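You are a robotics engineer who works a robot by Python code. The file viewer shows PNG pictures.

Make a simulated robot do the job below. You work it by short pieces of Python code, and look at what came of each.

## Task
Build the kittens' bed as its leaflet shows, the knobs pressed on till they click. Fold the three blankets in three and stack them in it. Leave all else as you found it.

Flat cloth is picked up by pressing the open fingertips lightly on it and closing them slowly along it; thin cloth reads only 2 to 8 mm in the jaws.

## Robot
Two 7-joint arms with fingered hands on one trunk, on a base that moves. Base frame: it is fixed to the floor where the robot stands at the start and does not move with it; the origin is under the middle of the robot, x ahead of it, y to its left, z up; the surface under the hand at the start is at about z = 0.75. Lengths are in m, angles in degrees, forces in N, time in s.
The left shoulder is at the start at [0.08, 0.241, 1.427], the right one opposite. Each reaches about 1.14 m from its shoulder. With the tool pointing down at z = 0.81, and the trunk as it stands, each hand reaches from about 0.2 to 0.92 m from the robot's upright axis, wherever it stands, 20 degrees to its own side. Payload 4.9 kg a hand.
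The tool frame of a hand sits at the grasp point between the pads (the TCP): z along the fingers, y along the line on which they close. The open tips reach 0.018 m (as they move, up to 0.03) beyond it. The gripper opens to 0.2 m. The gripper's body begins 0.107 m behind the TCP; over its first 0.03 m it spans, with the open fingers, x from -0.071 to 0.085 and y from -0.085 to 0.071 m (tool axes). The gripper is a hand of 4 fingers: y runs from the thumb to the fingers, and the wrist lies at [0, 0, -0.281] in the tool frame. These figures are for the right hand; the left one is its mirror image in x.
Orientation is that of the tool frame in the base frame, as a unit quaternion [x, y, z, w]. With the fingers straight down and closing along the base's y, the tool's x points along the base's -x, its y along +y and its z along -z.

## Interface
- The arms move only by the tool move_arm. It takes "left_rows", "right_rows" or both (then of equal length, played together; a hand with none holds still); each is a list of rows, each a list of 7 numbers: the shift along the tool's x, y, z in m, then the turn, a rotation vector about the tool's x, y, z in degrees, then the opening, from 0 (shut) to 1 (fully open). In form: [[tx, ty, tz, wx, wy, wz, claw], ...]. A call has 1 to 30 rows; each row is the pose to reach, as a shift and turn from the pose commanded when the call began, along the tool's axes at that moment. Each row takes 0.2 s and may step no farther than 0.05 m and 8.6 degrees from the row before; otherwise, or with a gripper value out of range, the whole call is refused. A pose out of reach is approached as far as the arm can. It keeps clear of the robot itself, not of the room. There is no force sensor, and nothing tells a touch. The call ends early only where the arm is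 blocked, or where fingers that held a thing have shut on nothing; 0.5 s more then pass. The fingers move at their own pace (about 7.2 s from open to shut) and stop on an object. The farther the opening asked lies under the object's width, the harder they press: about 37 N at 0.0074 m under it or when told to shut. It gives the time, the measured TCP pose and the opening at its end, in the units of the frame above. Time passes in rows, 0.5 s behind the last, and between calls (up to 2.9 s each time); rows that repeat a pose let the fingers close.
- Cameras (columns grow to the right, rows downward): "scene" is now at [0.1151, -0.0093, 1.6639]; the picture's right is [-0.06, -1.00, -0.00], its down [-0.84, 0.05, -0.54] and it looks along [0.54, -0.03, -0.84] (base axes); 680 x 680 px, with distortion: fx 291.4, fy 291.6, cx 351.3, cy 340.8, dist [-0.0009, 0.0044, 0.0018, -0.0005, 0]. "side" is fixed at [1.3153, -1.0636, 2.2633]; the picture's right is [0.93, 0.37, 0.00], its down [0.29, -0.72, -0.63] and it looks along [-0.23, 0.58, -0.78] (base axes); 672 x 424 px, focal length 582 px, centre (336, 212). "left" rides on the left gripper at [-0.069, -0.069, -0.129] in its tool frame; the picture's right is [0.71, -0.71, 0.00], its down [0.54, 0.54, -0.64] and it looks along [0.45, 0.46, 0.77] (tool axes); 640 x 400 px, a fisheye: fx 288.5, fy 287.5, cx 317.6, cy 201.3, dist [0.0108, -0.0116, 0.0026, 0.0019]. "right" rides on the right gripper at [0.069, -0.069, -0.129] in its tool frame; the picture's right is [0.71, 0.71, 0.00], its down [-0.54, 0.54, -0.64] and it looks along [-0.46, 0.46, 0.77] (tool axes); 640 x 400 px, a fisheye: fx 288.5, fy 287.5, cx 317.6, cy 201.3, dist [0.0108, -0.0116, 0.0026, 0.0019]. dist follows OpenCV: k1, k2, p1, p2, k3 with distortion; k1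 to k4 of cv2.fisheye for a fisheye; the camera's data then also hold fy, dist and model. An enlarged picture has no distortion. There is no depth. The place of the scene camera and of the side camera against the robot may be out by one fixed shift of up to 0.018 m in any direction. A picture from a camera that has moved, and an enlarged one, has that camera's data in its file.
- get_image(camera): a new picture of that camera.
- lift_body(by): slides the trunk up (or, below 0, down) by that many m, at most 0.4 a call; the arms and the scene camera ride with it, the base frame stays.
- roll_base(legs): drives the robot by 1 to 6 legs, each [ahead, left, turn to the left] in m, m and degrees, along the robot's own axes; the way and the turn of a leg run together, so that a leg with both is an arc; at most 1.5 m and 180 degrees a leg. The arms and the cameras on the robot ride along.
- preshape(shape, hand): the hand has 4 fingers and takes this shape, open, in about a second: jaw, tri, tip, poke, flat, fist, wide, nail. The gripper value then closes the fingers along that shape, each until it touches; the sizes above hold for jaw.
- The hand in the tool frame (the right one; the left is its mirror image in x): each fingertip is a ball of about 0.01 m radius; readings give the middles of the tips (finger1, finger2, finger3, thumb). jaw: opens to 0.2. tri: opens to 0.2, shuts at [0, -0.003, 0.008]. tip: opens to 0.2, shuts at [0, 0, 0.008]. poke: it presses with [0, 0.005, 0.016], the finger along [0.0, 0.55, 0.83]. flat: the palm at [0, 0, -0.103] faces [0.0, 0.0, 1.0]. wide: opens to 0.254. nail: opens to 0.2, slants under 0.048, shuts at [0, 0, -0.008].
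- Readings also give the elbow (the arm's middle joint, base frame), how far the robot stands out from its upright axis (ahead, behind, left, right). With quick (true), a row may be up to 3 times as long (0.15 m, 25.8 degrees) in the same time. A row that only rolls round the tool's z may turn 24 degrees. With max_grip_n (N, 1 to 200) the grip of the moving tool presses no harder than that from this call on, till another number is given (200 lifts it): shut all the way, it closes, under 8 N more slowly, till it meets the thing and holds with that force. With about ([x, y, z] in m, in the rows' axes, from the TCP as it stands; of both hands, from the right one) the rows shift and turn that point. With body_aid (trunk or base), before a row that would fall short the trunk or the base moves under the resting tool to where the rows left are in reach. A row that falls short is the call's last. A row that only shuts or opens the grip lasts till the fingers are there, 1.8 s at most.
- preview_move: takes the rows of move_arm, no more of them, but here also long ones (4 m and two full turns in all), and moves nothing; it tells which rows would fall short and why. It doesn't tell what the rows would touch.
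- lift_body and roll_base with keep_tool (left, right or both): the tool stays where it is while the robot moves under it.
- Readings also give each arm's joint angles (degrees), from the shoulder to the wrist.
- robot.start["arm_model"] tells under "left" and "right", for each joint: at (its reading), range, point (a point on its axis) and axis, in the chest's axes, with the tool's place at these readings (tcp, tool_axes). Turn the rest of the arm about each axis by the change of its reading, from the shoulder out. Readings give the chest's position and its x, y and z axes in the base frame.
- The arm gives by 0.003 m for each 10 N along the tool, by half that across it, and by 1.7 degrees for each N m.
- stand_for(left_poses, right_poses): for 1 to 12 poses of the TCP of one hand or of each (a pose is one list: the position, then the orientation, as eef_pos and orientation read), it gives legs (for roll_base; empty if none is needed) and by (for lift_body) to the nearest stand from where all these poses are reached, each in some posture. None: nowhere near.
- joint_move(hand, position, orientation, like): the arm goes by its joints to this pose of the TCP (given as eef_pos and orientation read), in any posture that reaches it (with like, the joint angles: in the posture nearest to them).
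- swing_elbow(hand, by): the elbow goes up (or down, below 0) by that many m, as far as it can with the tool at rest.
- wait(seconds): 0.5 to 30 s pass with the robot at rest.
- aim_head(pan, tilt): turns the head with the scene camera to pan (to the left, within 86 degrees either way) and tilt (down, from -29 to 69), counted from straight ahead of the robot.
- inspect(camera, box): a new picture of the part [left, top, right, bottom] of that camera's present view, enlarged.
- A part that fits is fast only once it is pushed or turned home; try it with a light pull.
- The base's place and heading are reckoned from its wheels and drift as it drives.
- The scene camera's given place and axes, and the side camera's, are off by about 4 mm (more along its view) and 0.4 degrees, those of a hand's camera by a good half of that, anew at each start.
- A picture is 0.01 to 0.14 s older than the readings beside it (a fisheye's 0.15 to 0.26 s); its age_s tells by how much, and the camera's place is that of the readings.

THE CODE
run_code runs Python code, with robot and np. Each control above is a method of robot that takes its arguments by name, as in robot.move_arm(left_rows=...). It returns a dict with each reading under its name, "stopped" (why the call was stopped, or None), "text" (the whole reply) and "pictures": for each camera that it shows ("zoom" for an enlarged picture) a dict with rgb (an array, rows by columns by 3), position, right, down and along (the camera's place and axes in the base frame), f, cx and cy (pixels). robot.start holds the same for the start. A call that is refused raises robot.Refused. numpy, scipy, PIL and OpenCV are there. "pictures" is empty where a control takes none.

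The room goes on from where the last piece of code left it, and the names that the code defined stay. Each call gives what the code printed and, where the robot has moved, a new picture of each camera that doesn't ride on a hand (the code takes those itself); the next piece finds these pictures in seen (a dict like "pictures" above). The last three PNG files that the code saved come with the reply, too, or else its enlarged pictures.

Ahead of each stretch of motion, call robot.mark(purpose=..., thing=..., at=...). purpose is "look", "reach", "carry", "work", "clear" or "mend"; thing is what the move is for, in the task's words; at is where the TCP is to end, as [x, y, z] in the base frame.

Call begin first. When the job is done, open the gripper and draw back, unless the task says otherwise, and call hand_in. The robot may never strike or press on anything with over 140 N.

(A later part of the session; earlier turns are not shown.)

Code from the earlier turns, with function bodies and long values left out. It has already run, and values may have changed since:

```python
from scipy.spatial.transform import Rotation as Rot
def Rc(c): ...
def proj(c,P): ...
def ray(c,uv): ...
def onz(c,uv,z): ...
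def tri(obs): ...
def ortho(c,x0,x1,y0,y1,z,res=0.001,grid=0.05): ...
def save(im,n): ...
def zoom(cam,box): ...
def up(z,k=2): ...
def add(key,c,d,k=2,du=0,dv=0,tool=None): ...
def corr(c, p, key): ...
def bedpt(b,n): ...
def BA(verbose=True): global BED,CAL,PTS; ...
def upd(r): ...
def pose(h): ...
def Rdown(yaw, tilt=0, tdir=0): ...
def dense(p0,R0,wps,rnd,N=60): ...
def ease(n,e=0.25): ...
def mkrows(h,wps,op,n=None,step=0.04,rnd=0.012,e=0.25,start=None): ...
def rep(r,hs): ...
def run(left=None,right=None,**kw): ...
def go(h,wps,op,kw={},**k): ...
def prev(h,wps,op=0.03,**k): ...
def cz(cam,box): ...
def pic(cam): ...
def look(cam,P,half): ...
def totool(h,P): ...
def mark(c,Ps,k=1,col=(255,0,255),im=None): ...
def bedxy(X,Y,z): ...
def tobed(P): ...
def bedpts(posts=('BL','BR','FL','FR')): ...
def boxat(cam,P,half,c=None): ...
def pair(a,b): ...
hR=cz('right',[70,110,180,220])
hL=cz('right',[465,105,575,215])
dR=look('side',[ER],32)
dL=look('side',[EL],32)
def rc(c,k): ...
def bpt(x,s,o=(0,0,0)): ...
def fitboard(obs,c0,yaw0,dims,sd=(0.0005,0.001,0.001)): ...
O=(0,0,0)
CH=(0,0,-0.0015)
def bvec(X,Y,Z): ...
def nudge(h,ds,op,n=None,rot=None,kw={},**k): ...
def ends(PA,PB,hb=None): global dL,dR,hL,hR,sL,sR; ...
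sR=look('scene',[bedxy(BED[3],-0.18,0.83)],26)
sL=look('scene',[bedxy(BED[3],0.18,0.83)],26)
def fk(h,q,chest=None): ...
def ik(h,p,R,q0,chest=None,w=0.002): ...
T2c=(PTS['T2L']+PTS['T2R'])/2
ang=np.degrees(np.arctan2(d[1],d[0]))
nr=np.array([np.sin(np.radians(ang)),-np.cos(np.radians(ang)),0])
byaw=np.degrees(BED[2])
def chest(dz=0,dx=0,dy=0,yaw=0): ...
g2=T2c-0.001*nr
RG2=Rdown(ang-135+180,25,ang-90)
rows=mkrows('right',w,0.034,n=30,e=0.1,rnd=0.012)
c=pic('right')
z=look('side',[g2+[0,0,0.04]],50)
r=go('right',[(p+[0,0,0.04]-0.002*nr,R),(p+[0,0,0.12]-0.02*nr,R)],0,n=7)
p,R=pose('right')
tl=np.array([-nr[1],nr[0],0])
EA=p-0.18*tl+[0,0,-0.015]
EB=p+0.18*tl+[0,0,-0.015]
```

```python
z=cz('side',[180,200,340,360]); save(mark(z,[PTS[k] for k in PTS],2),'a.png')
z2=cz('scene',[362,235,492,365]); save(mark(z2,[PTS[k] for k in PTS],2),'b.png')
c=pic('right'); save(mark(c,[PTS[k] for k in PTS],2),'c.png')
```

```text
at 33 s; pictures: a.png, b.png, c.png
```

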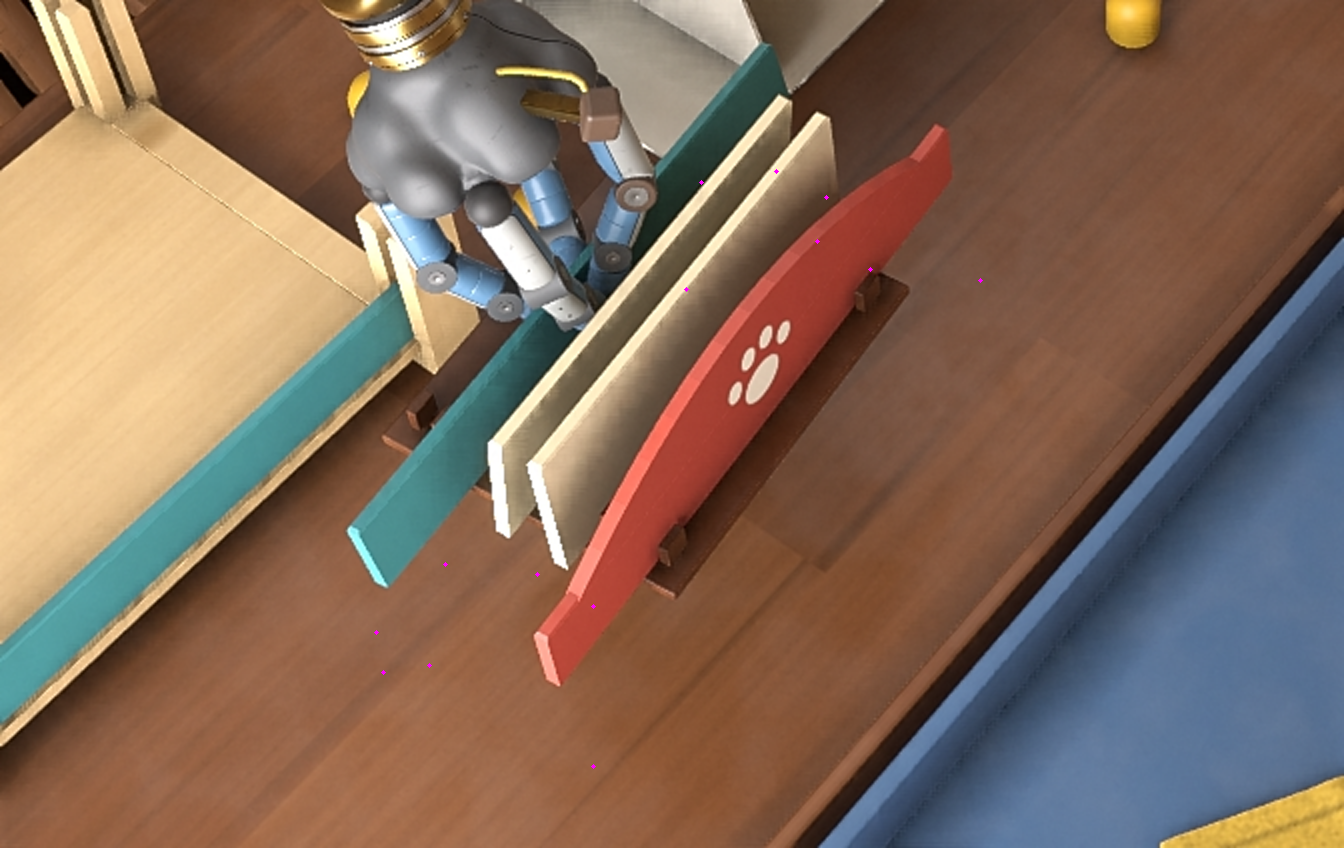

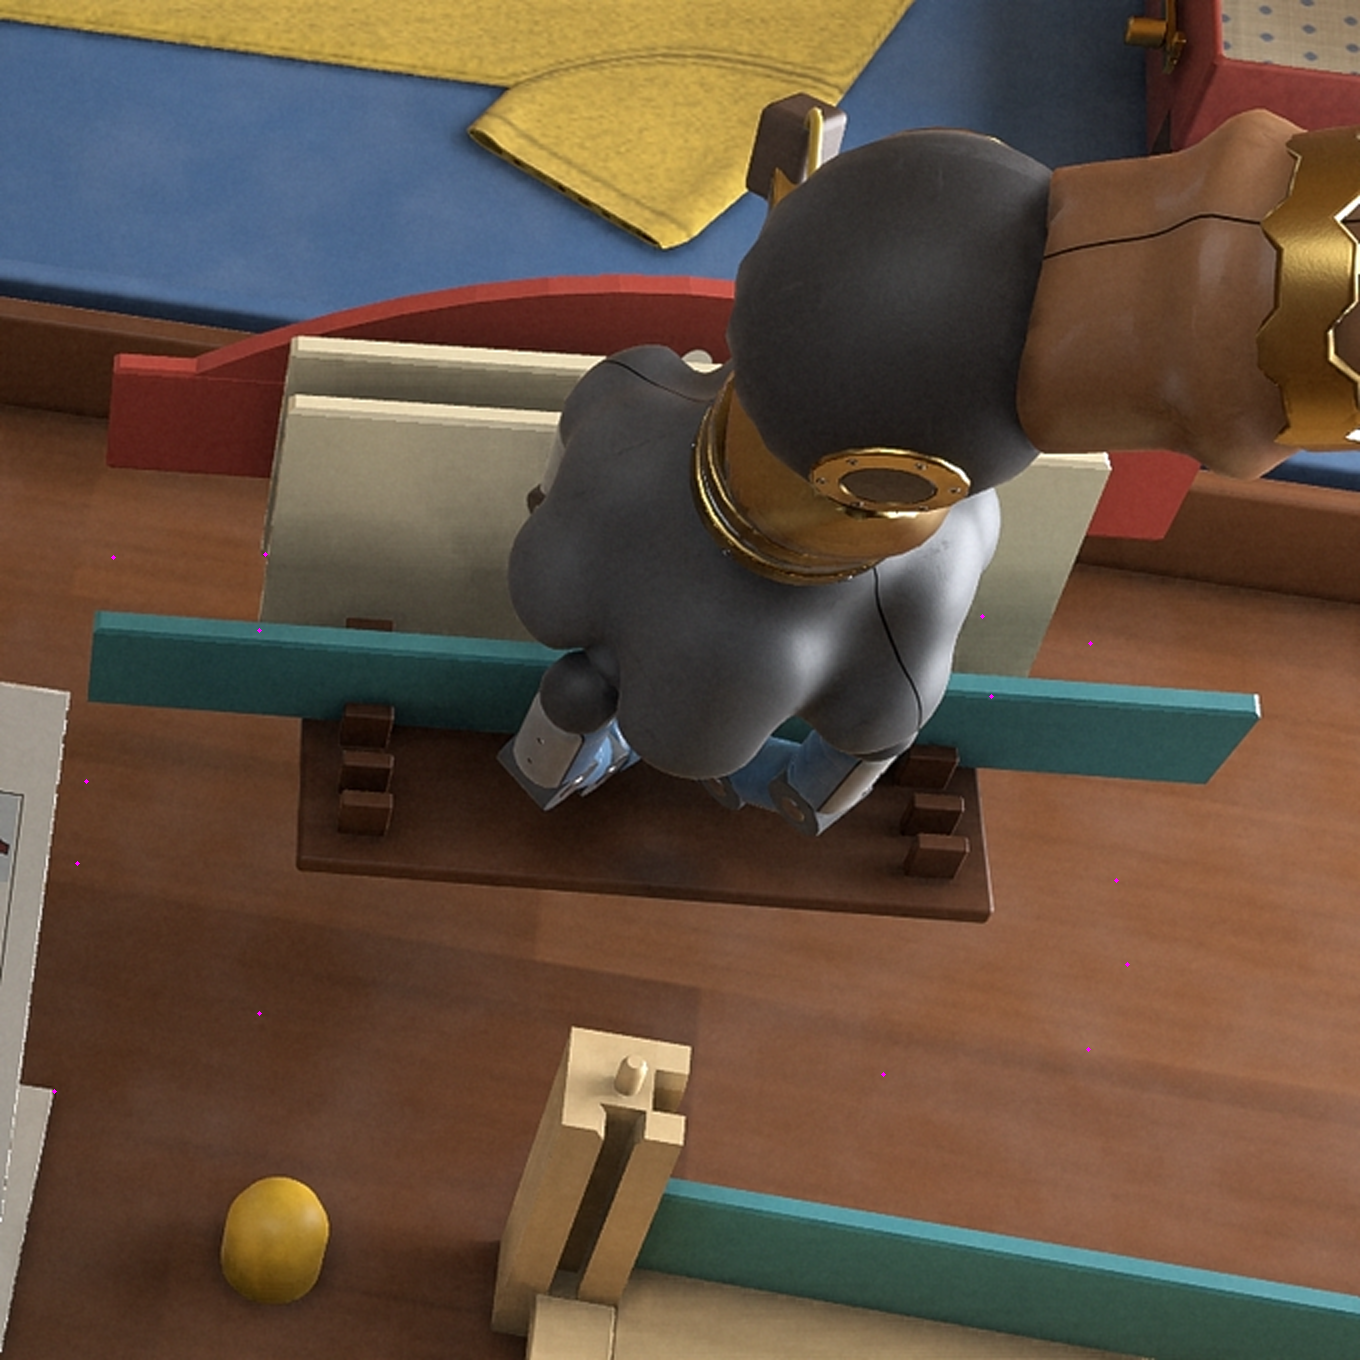

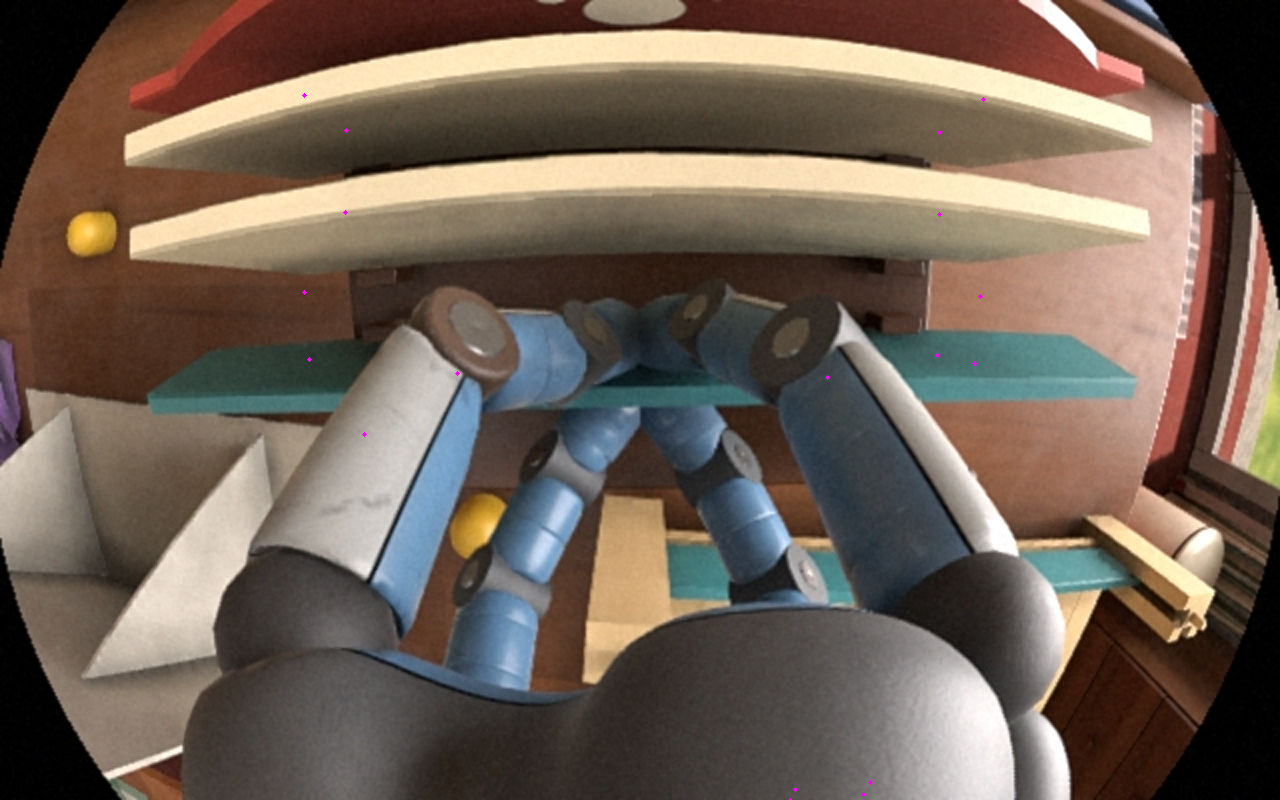

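```python
def h2(u,v): return ((u+.5)/2-.5,(v+.5)/2-.5)
now={'rackFR':[(z2,h2(991,908)),(z,h2(385,438))],'RL':[(z2,h2(118,362)),(z,h2(940,127)),(c,h2(132,94))],'RR':[(z,h2(540,635)),(c,h2(1141,73))],'C2L':[(z2,h2(296,345)),(z,h2(822,116)),(c,h2(126,148))],'C2R':[(z,h2(535,465)),(c,h2(1151,127))],'C1L':[(z2,h2(294,403)),(z,h2(784,98)),(c,h2(131,243))],'C1R':[(z,h2(496,443)),(c,h2(1148,222))]}
for k,o in now.items():
    P,e=tri(o); print(k,P,e,(P-PTS[k]).round(4))
xb=fitboard([(hR,(181,245),(1,-1,0),O),(hR,(402,326),(1,-1,1),CH),(hL,(468,289),(1,1,0),O),(hL,(252,380),(1,1,1),CH),(sL,(331,416),(-1,1,0),O),(sL,(339,317),(-1,1,1),CH),(sR,(299,385),(-1,-1,0),O),(sR,(379,288),(-1,-1,1),CH),(dR,(400,292),(1,-1,0),O),(dR,(373,280),(-1,-1,0),O),(dR,(309,165),(-1,-1,1),CH)],pose('right')[0]-[0,0,0.04],np.radians(ang-90),np.array([0.0083,0.3615,0.045]))
```

```text
rackFR [ 0.6613 -0.3958  0.8717] [0.0004, 0.0004] [-0.0148  0.0016  0.119 ]
RL [ 0.868  -0.136   0.9239] [0.0012, 0.0011, 0.0019] [-0.0228  0.0073  0.1217]
RR [ 0.8121 -0.4905  0.9241] [0.0014, 0.0014] [-0.0134  0.0049  0.1205]
C2L [ 0.8227 -0.1846  0.9711] [0.0008, 0.0007, 0.0012] [-0.0227  0.0051  0.1213]
C2R [ 0.7839 -0.4307  0.9717] [0.0007, 0.0007] [-0.0164  0.0041  0.1209]
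C1L [ 0.7987 -0.1807  0.9699] [0.0007, 0.0006, 0.0012] [-0.0113  0.0025  0.1199]
C1R [ 0.7601 -0.4261  0.9703] [0.0008, 0.0008] [-0.0046  0.0024  0.1197]
mid bottom [ 0.7349 -0.2964  0.8785] yaw,lean,pitch [ -9.11 -11.17   0.14] dims [0.0089 0.3623 0.0454] res [ 0.3 -0.8  0.7 -0.4  0.7  0.9  2.   0.9 -1.4 -1.4 -1.  -2.5 -0.6  0.9
 -0.   0.7  0.9 -0.  -0.3 -1.1 -0.5 -0.   1.2  0.8  0.4 -1.9]
bottom end 1 [[0.2546 0.3769 0.8789]] top [[0.2459 0.3758 0.9235]]
bottom end -1 [[0.2936 0.0167 0.878 ]] top [[0.2849 0.0157 0.9226]]
at 33 s; pictures: none, as the robot has not moved
```

```python
robot.mark(purpose='mend',thing='rack of boards',at=[0.748,-0.2993,0.7945])
p,R=pose('right'); R1=Rot.from_euler('z',-1.0,degrees=True)*R
tg=np.array([0.748,-0.2993,0.7945])
rows=mkrows('right',[(tg+[0,0,0.05],R1),(tg,R1)],0,n=14,e=0.45)
r=run(right=rows)
z=cz('side',[180,200,340,360]); save(mark(z,[PTS[k] for k in PTS],2),'a.png')
c=pic('right'); save(mark(c,[PTS[k] for k in PTS],2),'c.png')
```

```text
t 36.5 stopped None
right [ 0.7496 -0.2995  0.7962] yaw 126.46 z [ 0.417 -0.082 -0.905] w 0.0137 J [46.0, 75.7, -125.1, 90.5, 41.5, -49.7, -140.2] el [0.401, -0.525, 1.293]
at 37 s; pictures: scene, side, a.png, c.png
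```

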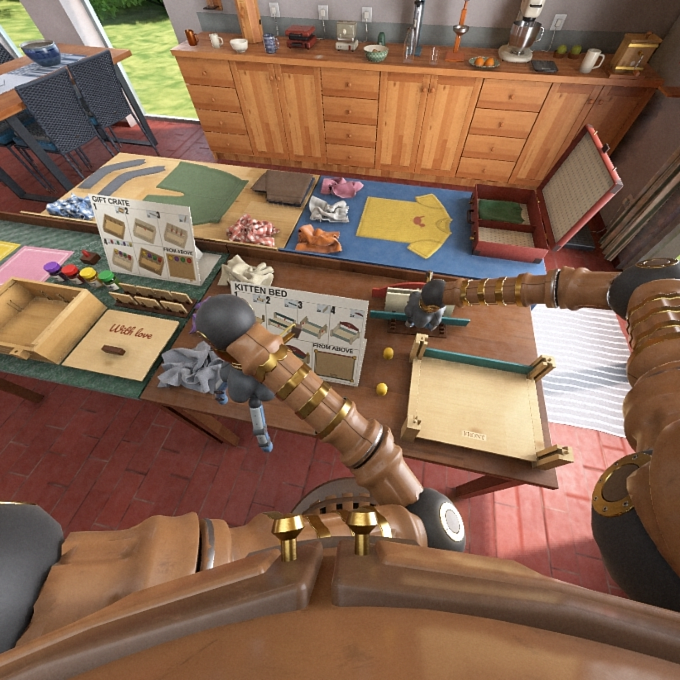

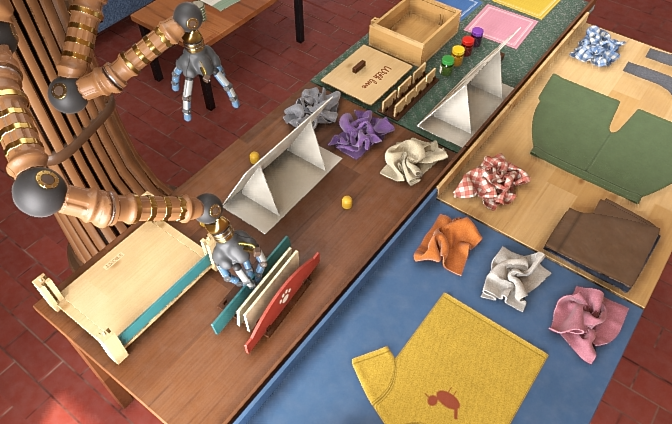

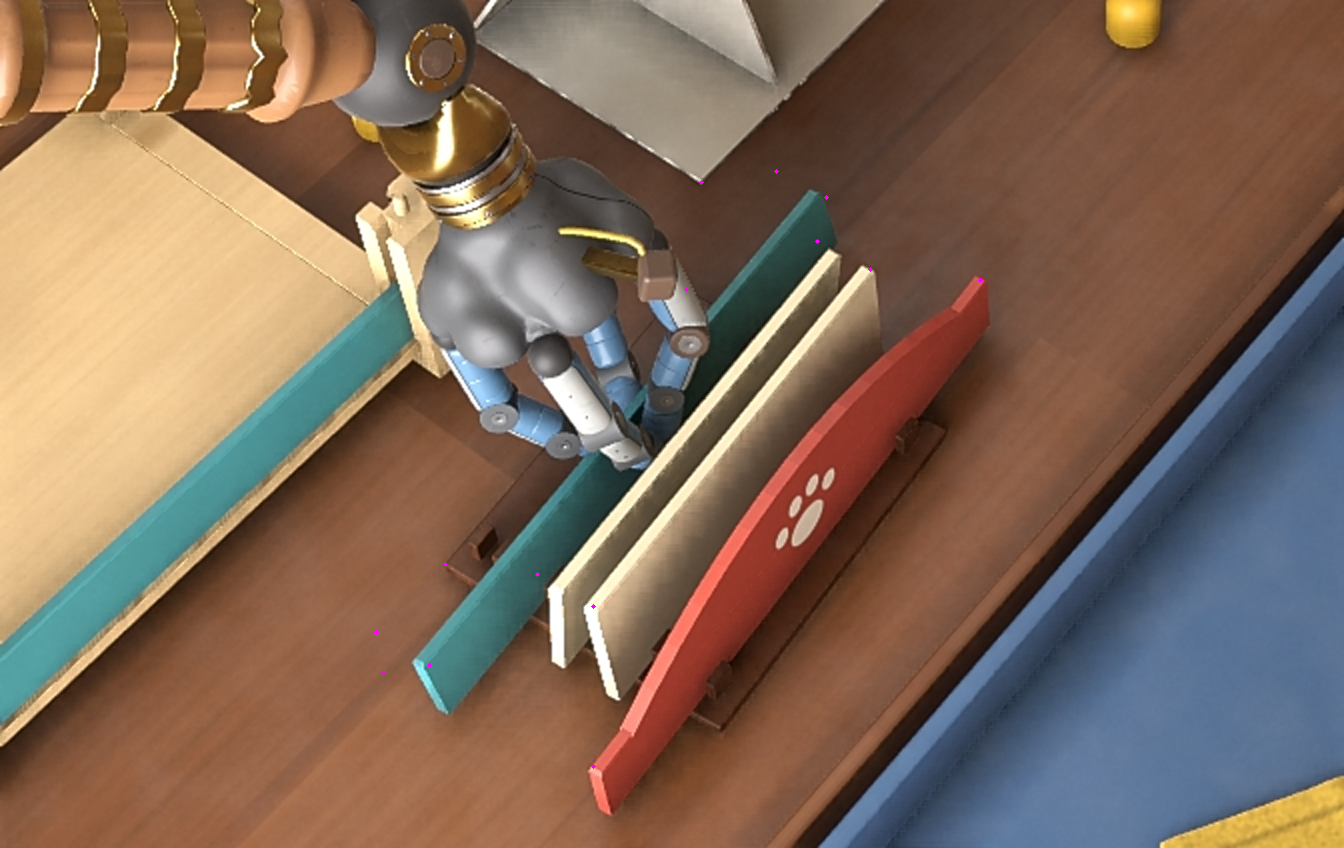

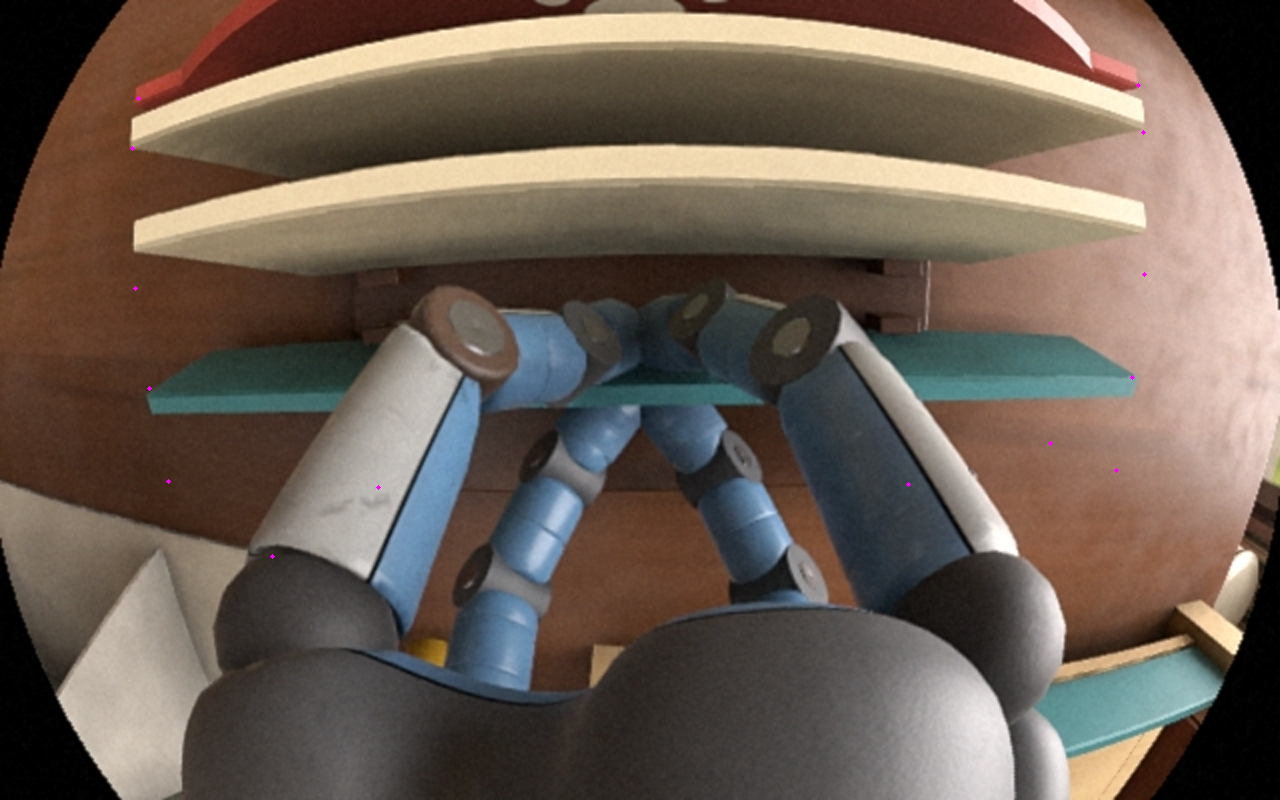

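```python
robot.mark(purpose='mend',thing='second teal rail',at=[0.755,-0.3,0.822])
p,R=pose('right'); piv=T2c+0.001*nr; piv[2]=0.762
Q=Rot.from_rotvec(tl*np.radians(10)); p1=piv+Q.apply(p-piv); p1[2]=p[2]+0.001; R1=Q*R
print(p1)
r=go('right',[(p1,R1),(p1+[0,0,0.025],R1)],0,n=11,rnd=0.003,kw=dict(max_grip_n=10)); print(r['right_fingertips'])
z=cz('side',[180,200,340,360]); save(mark(z,[PTS[k] for k in PTS],2),'a.png')
c=pic('right'); save(mark(c,[PTS[k] for k in PTS],2),'c.png')
```

```text
[ 0.75548953 -0.30059488  0.7972    ]
t 39.2 stopped None
right [ 0.7557 -0.3005  0.8203] yaw 124.70 z [ 0.259 -0.049 -0.965] w 0.0143 J [43.2, 79.8, -122.9, 85.9, 63.0, -50.2, -154.6] el [0.422, -0.514, 1.326]
[[0.0108, -0.0002, 0.0076], [-0.0011, 0.0199, 0.0057], [-0.0188, 0.0014, 0.0055], [0.0002, -0.0108, 0.0071]]
at 39 s; pictures: scene, side, a.png, c.png
```

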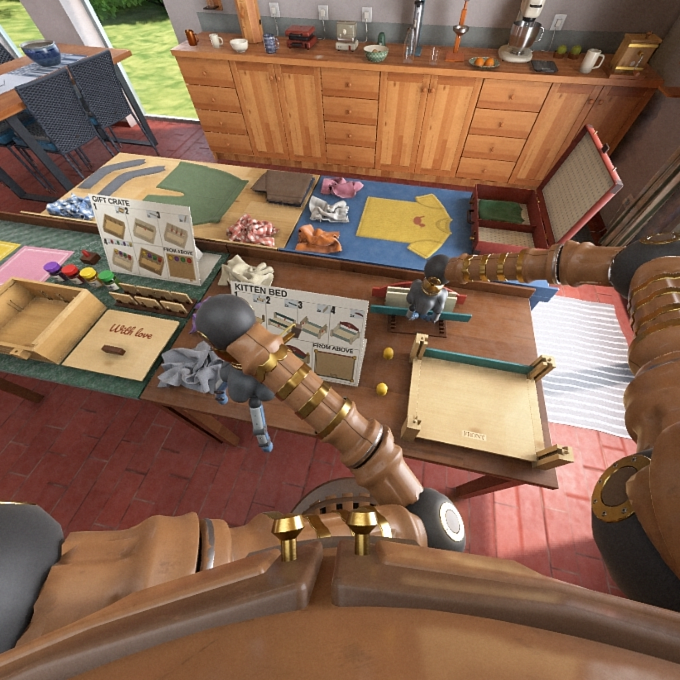

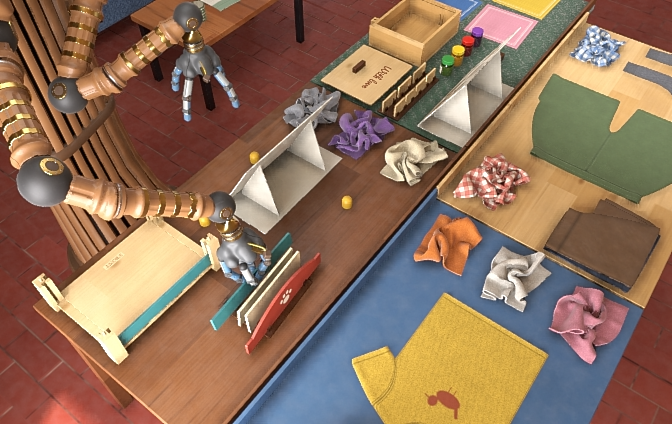

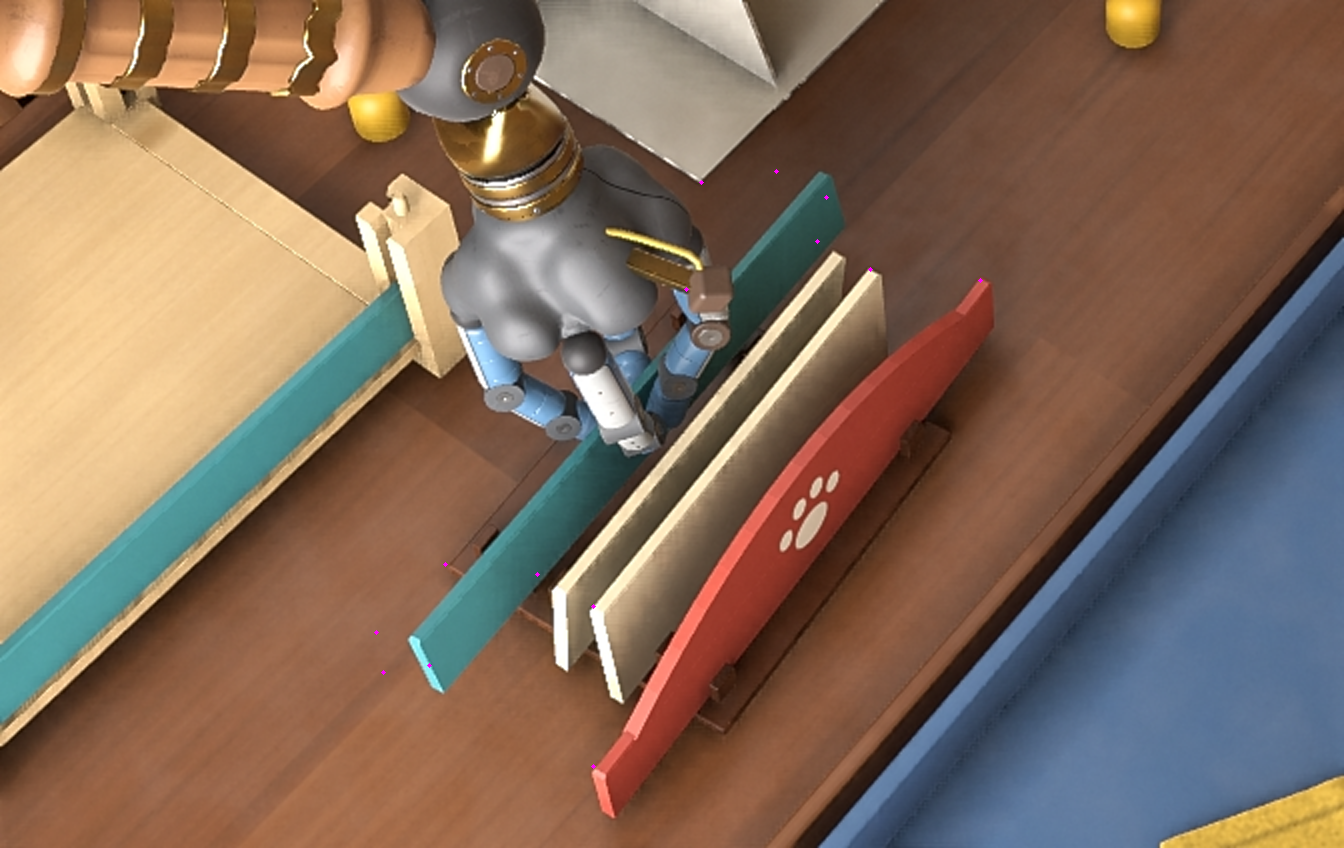

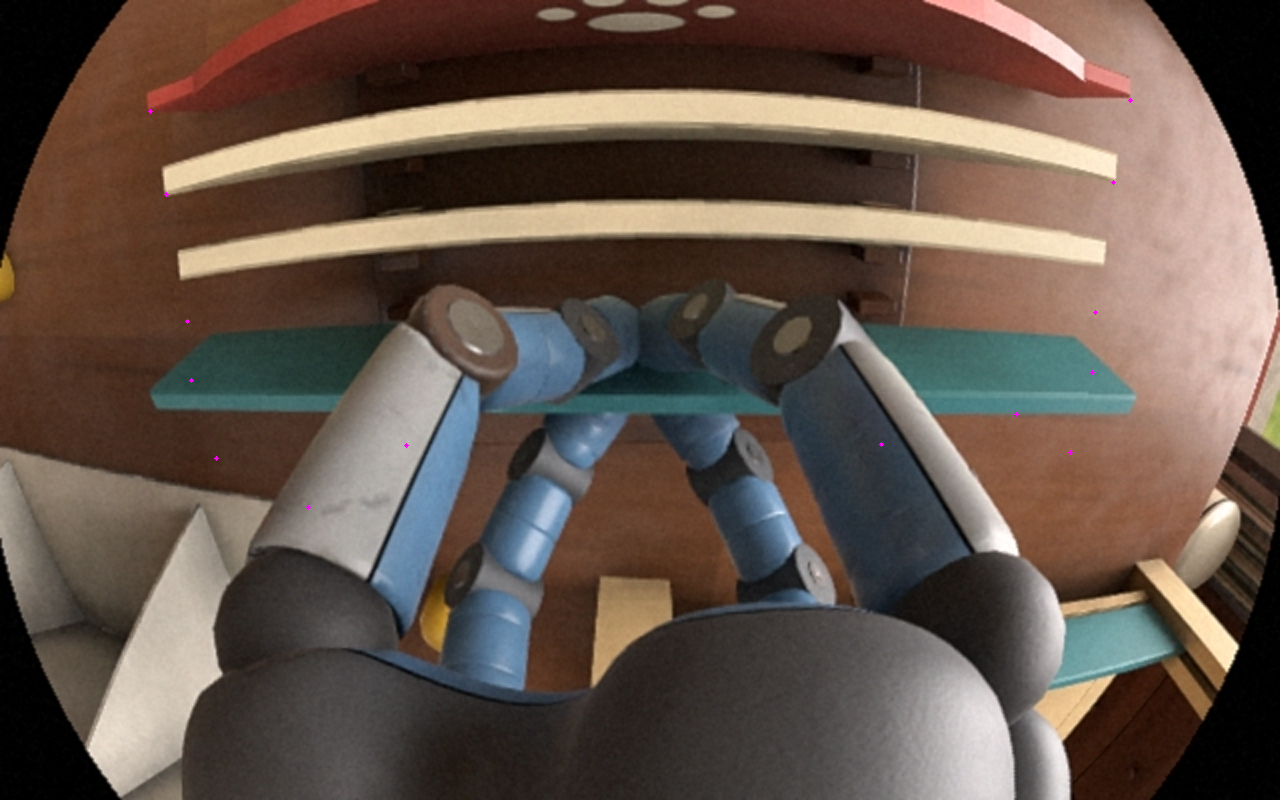

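```python
p,R=pose('right')
ends(p-0.18*tl+[0,0,-0.015],p+0.18*tl+[0,0,-0.015])
```

```text
at 39 s; pictures: a.png, b.png, c.png
```

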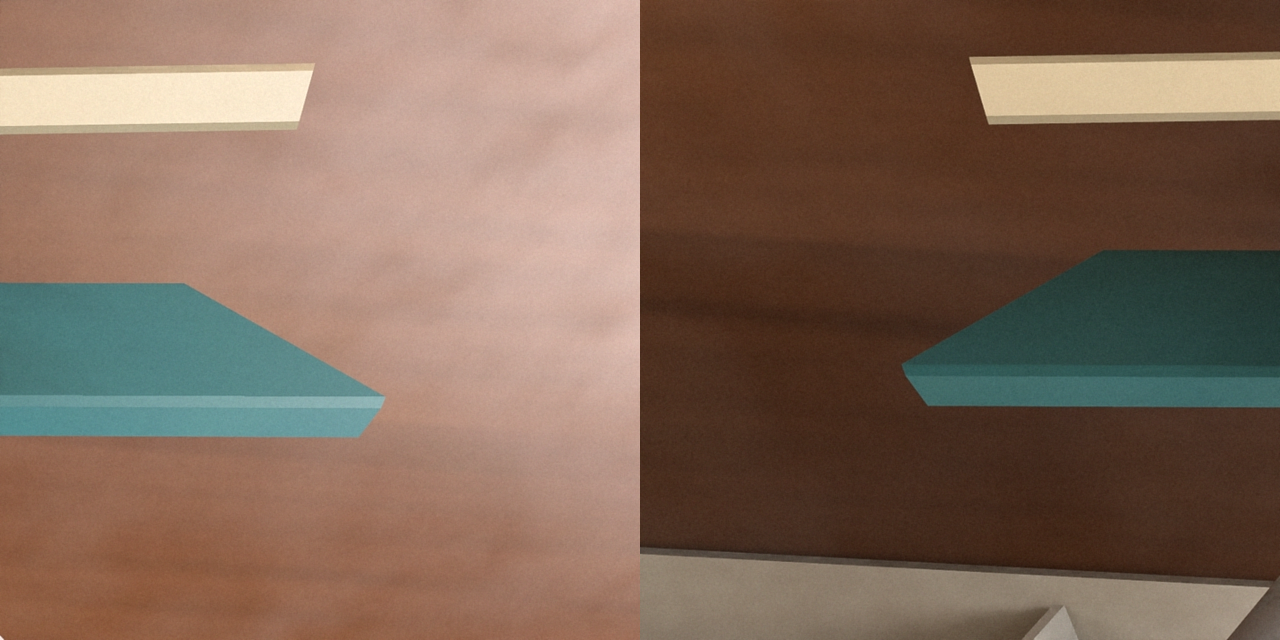

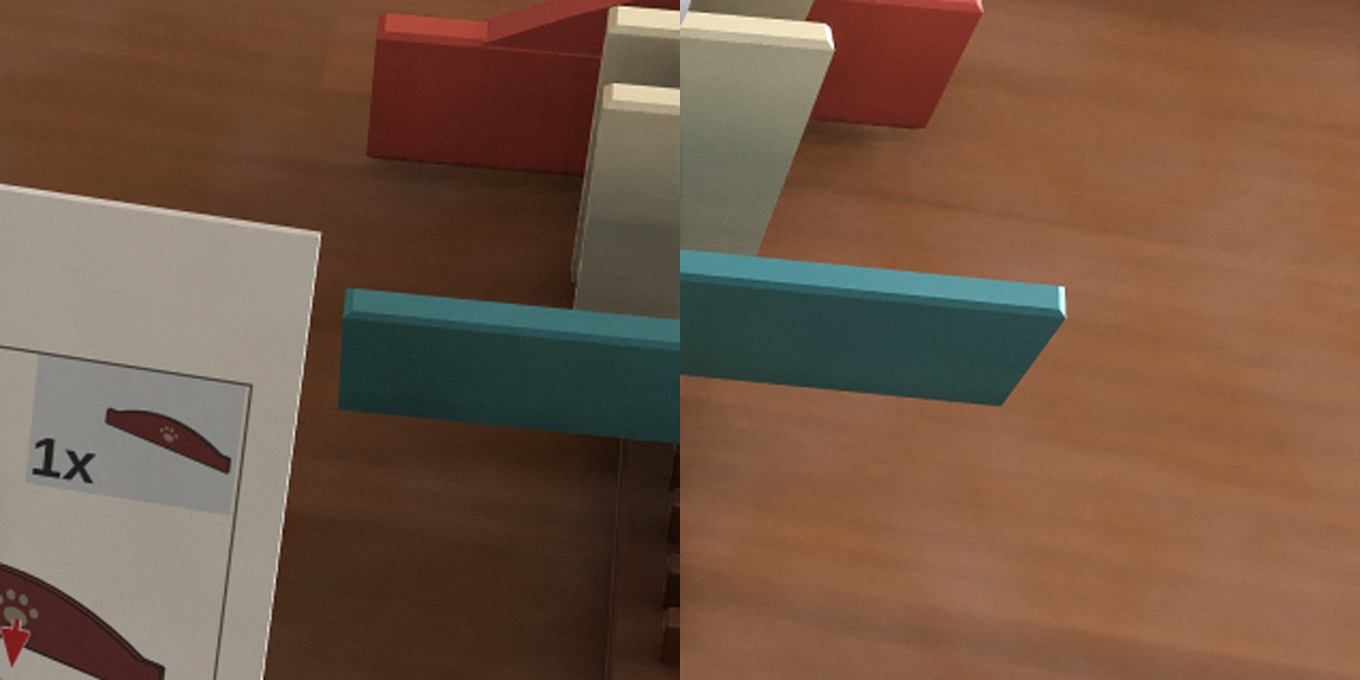

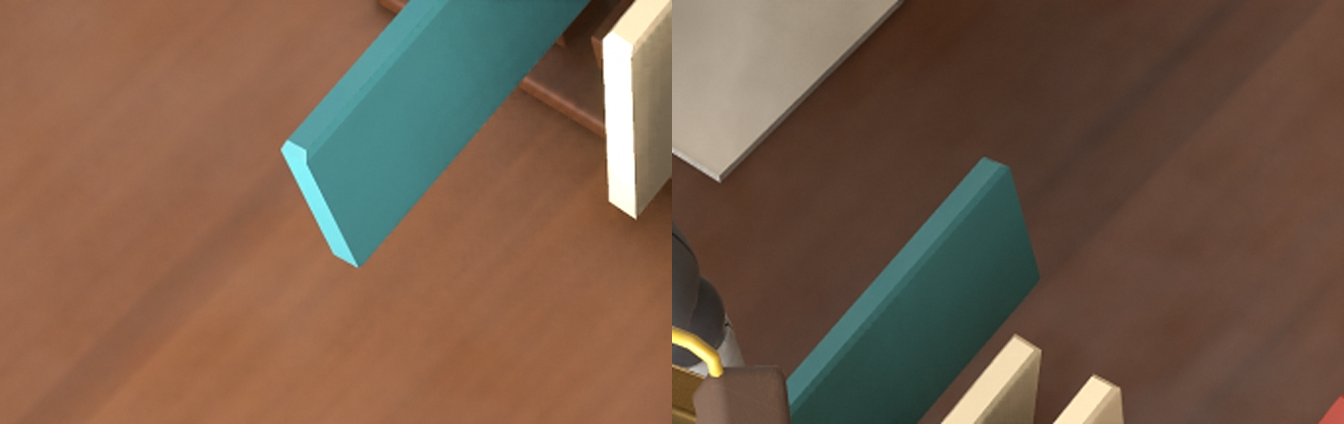

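```python
TD=np.array([0.0083,0.3617,0.045])
xb=fitboard([(hR,(185,283),(1,-1,0),O),(hR,(385,397),(1,-1,1),CH),(hL,(462,251),(1,1,0),O),(hL,(262,365),(1,1,1),CH),(sL,(339,408),(-1,1,0),O),(sL,(344,319),(-1,1,1),CH),(sR,(321,405),(-1,-1,0),O),(sR,(386,318),(-1,-1,1),CH),(dR,(358,268),(1,-1,0),O),(dR,(333,254),(-1,-1,0),O),(dR,(281,149),(-1,-1,1),CH),(dL,(368,279),(1,1,0),O)],pose('right')[0]-[0,0,0.04],np.radians(ang-90),TD)
def inhand(x,h='right'):
    p,R=pose(h); return R.inv().apply(x[:3]-p),R.inv()*Rot.from_euler('ZYX',x[3:6])
def handfor(ih,pos,yaw,pitch=0,lean=0):
    Rb=Rot.from_euler('ZYX',[yaw,lean,pitch],degrees=True); R=Rb*ih[1].inv(); return np.array(pos)-R.apply(ih[0]),R
IH=inhand(xb); print(IH[0])
for y in(byaw,byaw-180):
    for zz in(0.897,0.778):
        p1,R1=handfor(IH,bedxy(-BED[3],0,zz),y); q=np.array([100,75,-125,135,55,-80,-159 if y==byaw else 10.]); print(y,zz,p1.round(3),ik('right',p1,R1,q))
```

```text
mid bottom [ 0.7581 -0.3016  0.783 ] yaw,lean,pitch [-11.02  -9.59  -0.43] dims [0.0084 0.362  0.0454] res [ 0.  -0.4  0.4 -0.8  1.2 -0.1  1.1  0.4 -0.7 -0.7 -0.5 -1.4 -0.2  0.1
 -0.3  0.4  0.5 -0.3 -0.2 -0.5 -1.1 -0.1  0.3 -1.1  0.1  0.3  0.4 -1.7]
bottom end 1 [[0.2848 0.3784 0.7817]] top [[0.2772 0.3782 0.8265]]
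bottom end -1 [[0.3111 0.0174 0.7844]] top [[0.3036 0.0172 0.8291]]
[-0.00465131  0.00569164  0.03663942]
-15.265211967103408 0.897 [ 0.292 -0.379  0.934] (array([ 107.,   78., -131.,  147.,   45.,  -77., -160.]), 1.15)
-15.265211967103408 0.778 [ 0.292 -0.379  0.815] (array([ 107.,   71., -143.,  136.,   31.,  -70., -160.]), 0.0)
-195.2652119671034 0.897 [ 0.285 -0.378  0.934] (array([ 103.,   76., -126.,  144.,   57.,  -85.,   19.]), 0.0)
-195.2652119671034 0.778 [ 0.285 -0.378  0.815] (array([ 103.,   68., -137.,  132.,   46.,  -78.,   15.]), 0.0)
at 39 s; pictures: none, as the robot has not moved
```

```python
for dz in(0.04,0.08,0.12):
    for zz in(0.897,0.778):
        p1,R1=handfor(IH,bedxy(-BED[3],0,zz),byaw); print(dz,zz,ik('right',p1,R1,np.array([100,75,-125,135,55,-80,-159.]),chest(dz)))
p,R=pose('right')
def bw(pos,yaw,pitch=0,lean=0): return handfor(IH,pos,yaw,pitch,lean)
w=[(p+[-0.008,0,0.05],R),bw([0.70,-0.34,0.915],-15),bw([0.60,-0.42,0.92],-60),bw([0.50,-0.44,0.92],-110),bw([0.40,-0.42,0.92],-160),bw(bedxy(-BED[3]+0.01,0,0.915),byaw-180,-0.6),bw(bedxy(-BED[3],0,0.895),byaw-180,-0.6)]
P,q=dense(p,R,w,0.012); print(len(P))
rows=mkrows('right',w,0,n=30,e=0.06,rnd=0.012)
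A=np.array(rows);print(np.linalg.norm(np.diff(A[:,:3],axis=0),axis=1).max(),max(np.degrees((Rot.from_rotvec(A[i+1,3:6],degrees=True)*Rot.from_rotvec(A[i,3:6],degrees=True).inv()).magnitude()) for i in range(29)))
print(robot.preview_move(right_rows=rows)['text'])
```

```text
0.04 0.897 (array([ 107.,   76., -137.,  145.,   38.,  -75., -159.]), 0.0)
0.04 0.778 (array([ 106.,   68., -146.,  131.,   28.,  -67., -161.]), 0.0)
0.08 0.897 (array([ 107.,   73., -140.,  140.,   34.,  -73., -160.]), 0.0)
0.08 0.778 (array([ 107.,   64., -147.,  125.,   27.,  -65., -163.]), 0.39)
0.12 0.897 (array([ 107.,   71., -143.,  136.,   31.,  -70., -160.]), 0.0)
0.12 0.778 (array([ 107.,   61., -147.,  119.,   28.,  -63., -166.]), 1.18)
1074
0.03811625506263699 7.634477179762022
right hand would fall short: row 28, 29, 30 (row 28: joint 4 at its end (1 is at the shoulder); short by 0.02 m and 281.0 degrees; another posture of the arm reaches the last pose; with body_aid the robot looks for a place from which the rows are in reach)
right fingertips at the last pose, as now bent (base frame): [[0.279, -0.368, 0.927], [0.302, -0.368, 0.926], [0.295, -0.392, 0.926], [0.274, -0.382, 0.927]]
at 39 s; pictures: scene, side
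```

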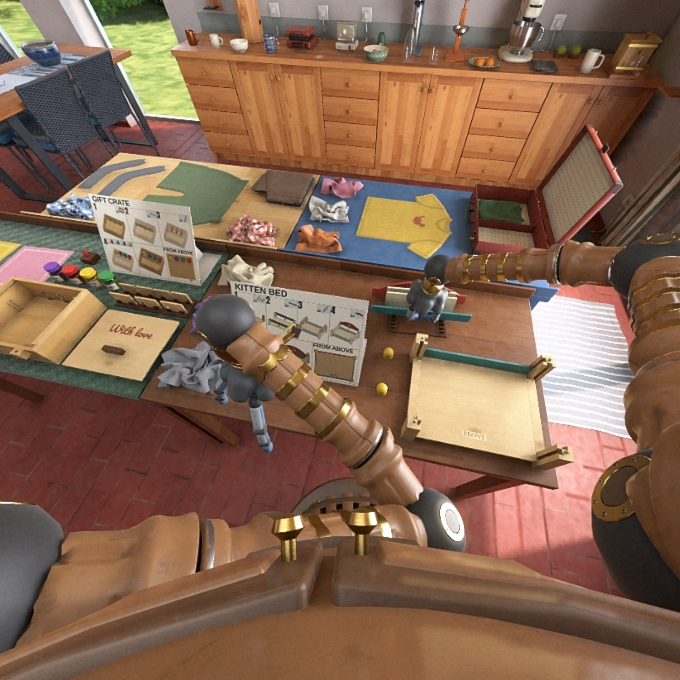

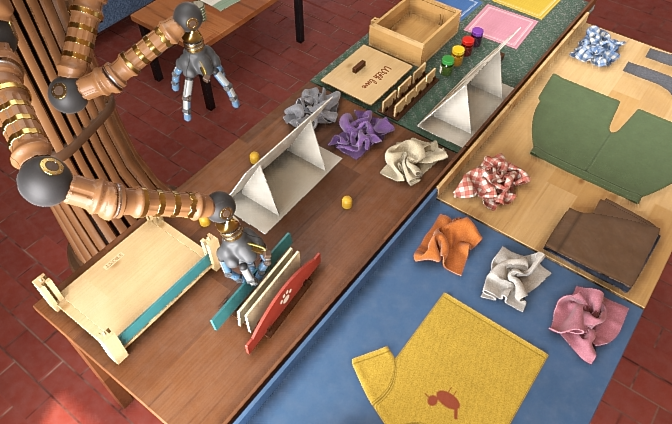

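```python
robot.mark(purpose='carry',thing='second teal rail',at=bw(bedxy(-BED[3],0,0.778),byaw-180)[0].tolist())
r=upd(robot.lift_body(by=0.07)); rep(r,['right'])
p,R=pose('right')
w=[bw([0.70,-0.34,0.912],-18),bw([0.60,-0.42,0.915],-62),bw([0.50,-0.44,0.915],-112),bw([0.40,-0.42,0.915],-160),bw(bedxy(-BED[3]+0.012,0,0.908),byaw-180,-0.6),bw(bedxy(-BED[3],0,0.895),byaw-180,-0.6)]
rows=mkrows('right',w,0,n=29,e=0.08,rnd=0.012)
def chk(rows):
    A=np.vstack([np.zeros(7),rows]);print('step',np.linalg.norm(np.diff(A[:,:3],axis=0),axis=1).max().round(3),round(max(np.degrees((Rot.from_rotvec(A[i+1,3:6],degrees=True)*Rot.from_rotvec(A[i,3:6],degrees=True).inv()).magnitude()) for i in range(len(A)-1)),1))
chk(rows)
t=robot.preview_move(right_rows=rows)['text'];print(t)
if t.startswith('every'):
    r=run(right=rows); ends(bedxy(-BED[3],-0.18,0.90),bedxy(-BED[3],0.18,0.90))
```

```text
t 40.8 stopped None
right [ 0.7562 -0.3007  0.8894] yaw 124.79 z [ 0.258 -0.048 -0.965] w 0.0143 J [43.1, 79.7, -123.0, 85.7, 63.1, -50.1, -154.8] el [0.422, -0.513, 1.395]
step 0.037 7.4
right hand would fall short: row 27, 28, 29 (row 27: joint 3, 7 at its end (1 is at the shoulder); short by 0.011 m and 150.0 degrees; another posture of the arm reaches the last pose; with body_aid the robot looks for a place from which the rows are in reach)
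right fingertips at the last pose, as now bent (base frame): [[0.278, -0.367, 0.927], [0.301, -0.367, 0.926], [0.294, -0.391, 0.926], [0.273, -0.381, 0.927]]
at 41 s; pictures: scene, side
```

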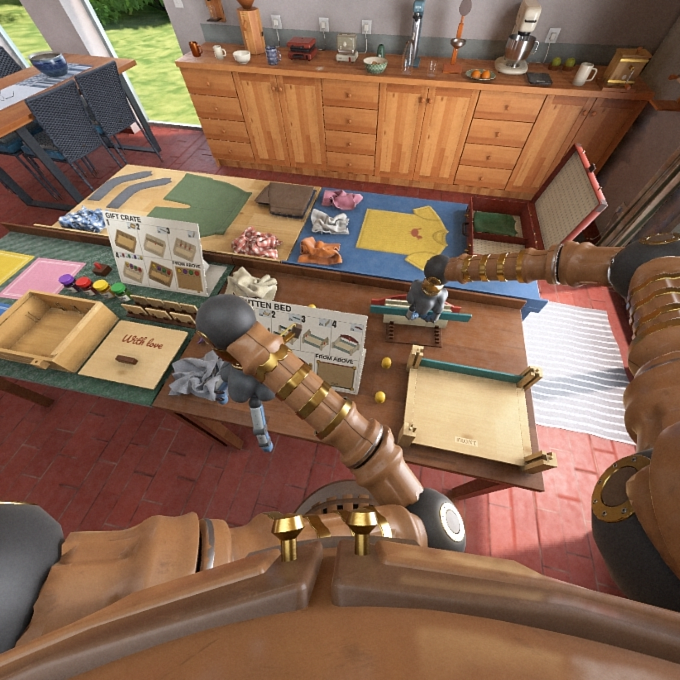

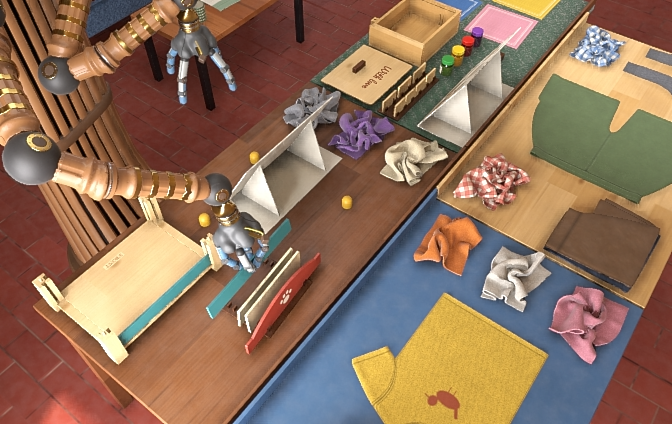

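```python
_mk=mkrows
def mkrows(*a,**k):
    rows=_mk(*a,**k); pv=np.zeros(3)
    for r in rows:
        v=np.array(r[3:6]);m=np.linalg.norm(v)
        if m>1e-6:
            v2=v*(1-360/m)
            if np.linalg.norm(v2-pv)<np.linalg.norm(v-pv): v=v2
        r[3:6]=[round(float(x),4) for x in v];pv=v
    return rows
rows=mkrows('right',w,0,n=29,e=0.08,rnd=0.012); chk(rows)
t=robot.preview_move(right_rows=rows)['text'];print(t)
if t.startswith('every'):
    r=run(right=rows); ends(bedxy(-BED[3],-0.18,0.90),bedxy(-BED[3],0.18,0.90))
```

```text
step 0.037 7.4
every row is in reach
right fingertips at the last pose, as now bent (base frame): [[0.278, -0.367, 0.927], [0.301, -0.367, 0.926], [0.294, -0.391, 0.926], [0.273, -0.381, 0.927]]
t 47.0 stopped None
right [ 0.2837 -0.3759  0.934 ] yaw -60.38 z [-0.099  0.028 -0.995] w 0.0143 J [98.1, 76.2, -135.1, 137.8, 51.1, -75.8, 21.3] el [0.049, -0.668, 1.361]
at 47 s; pictures: scene, side, a.png, b.png, c.png
```

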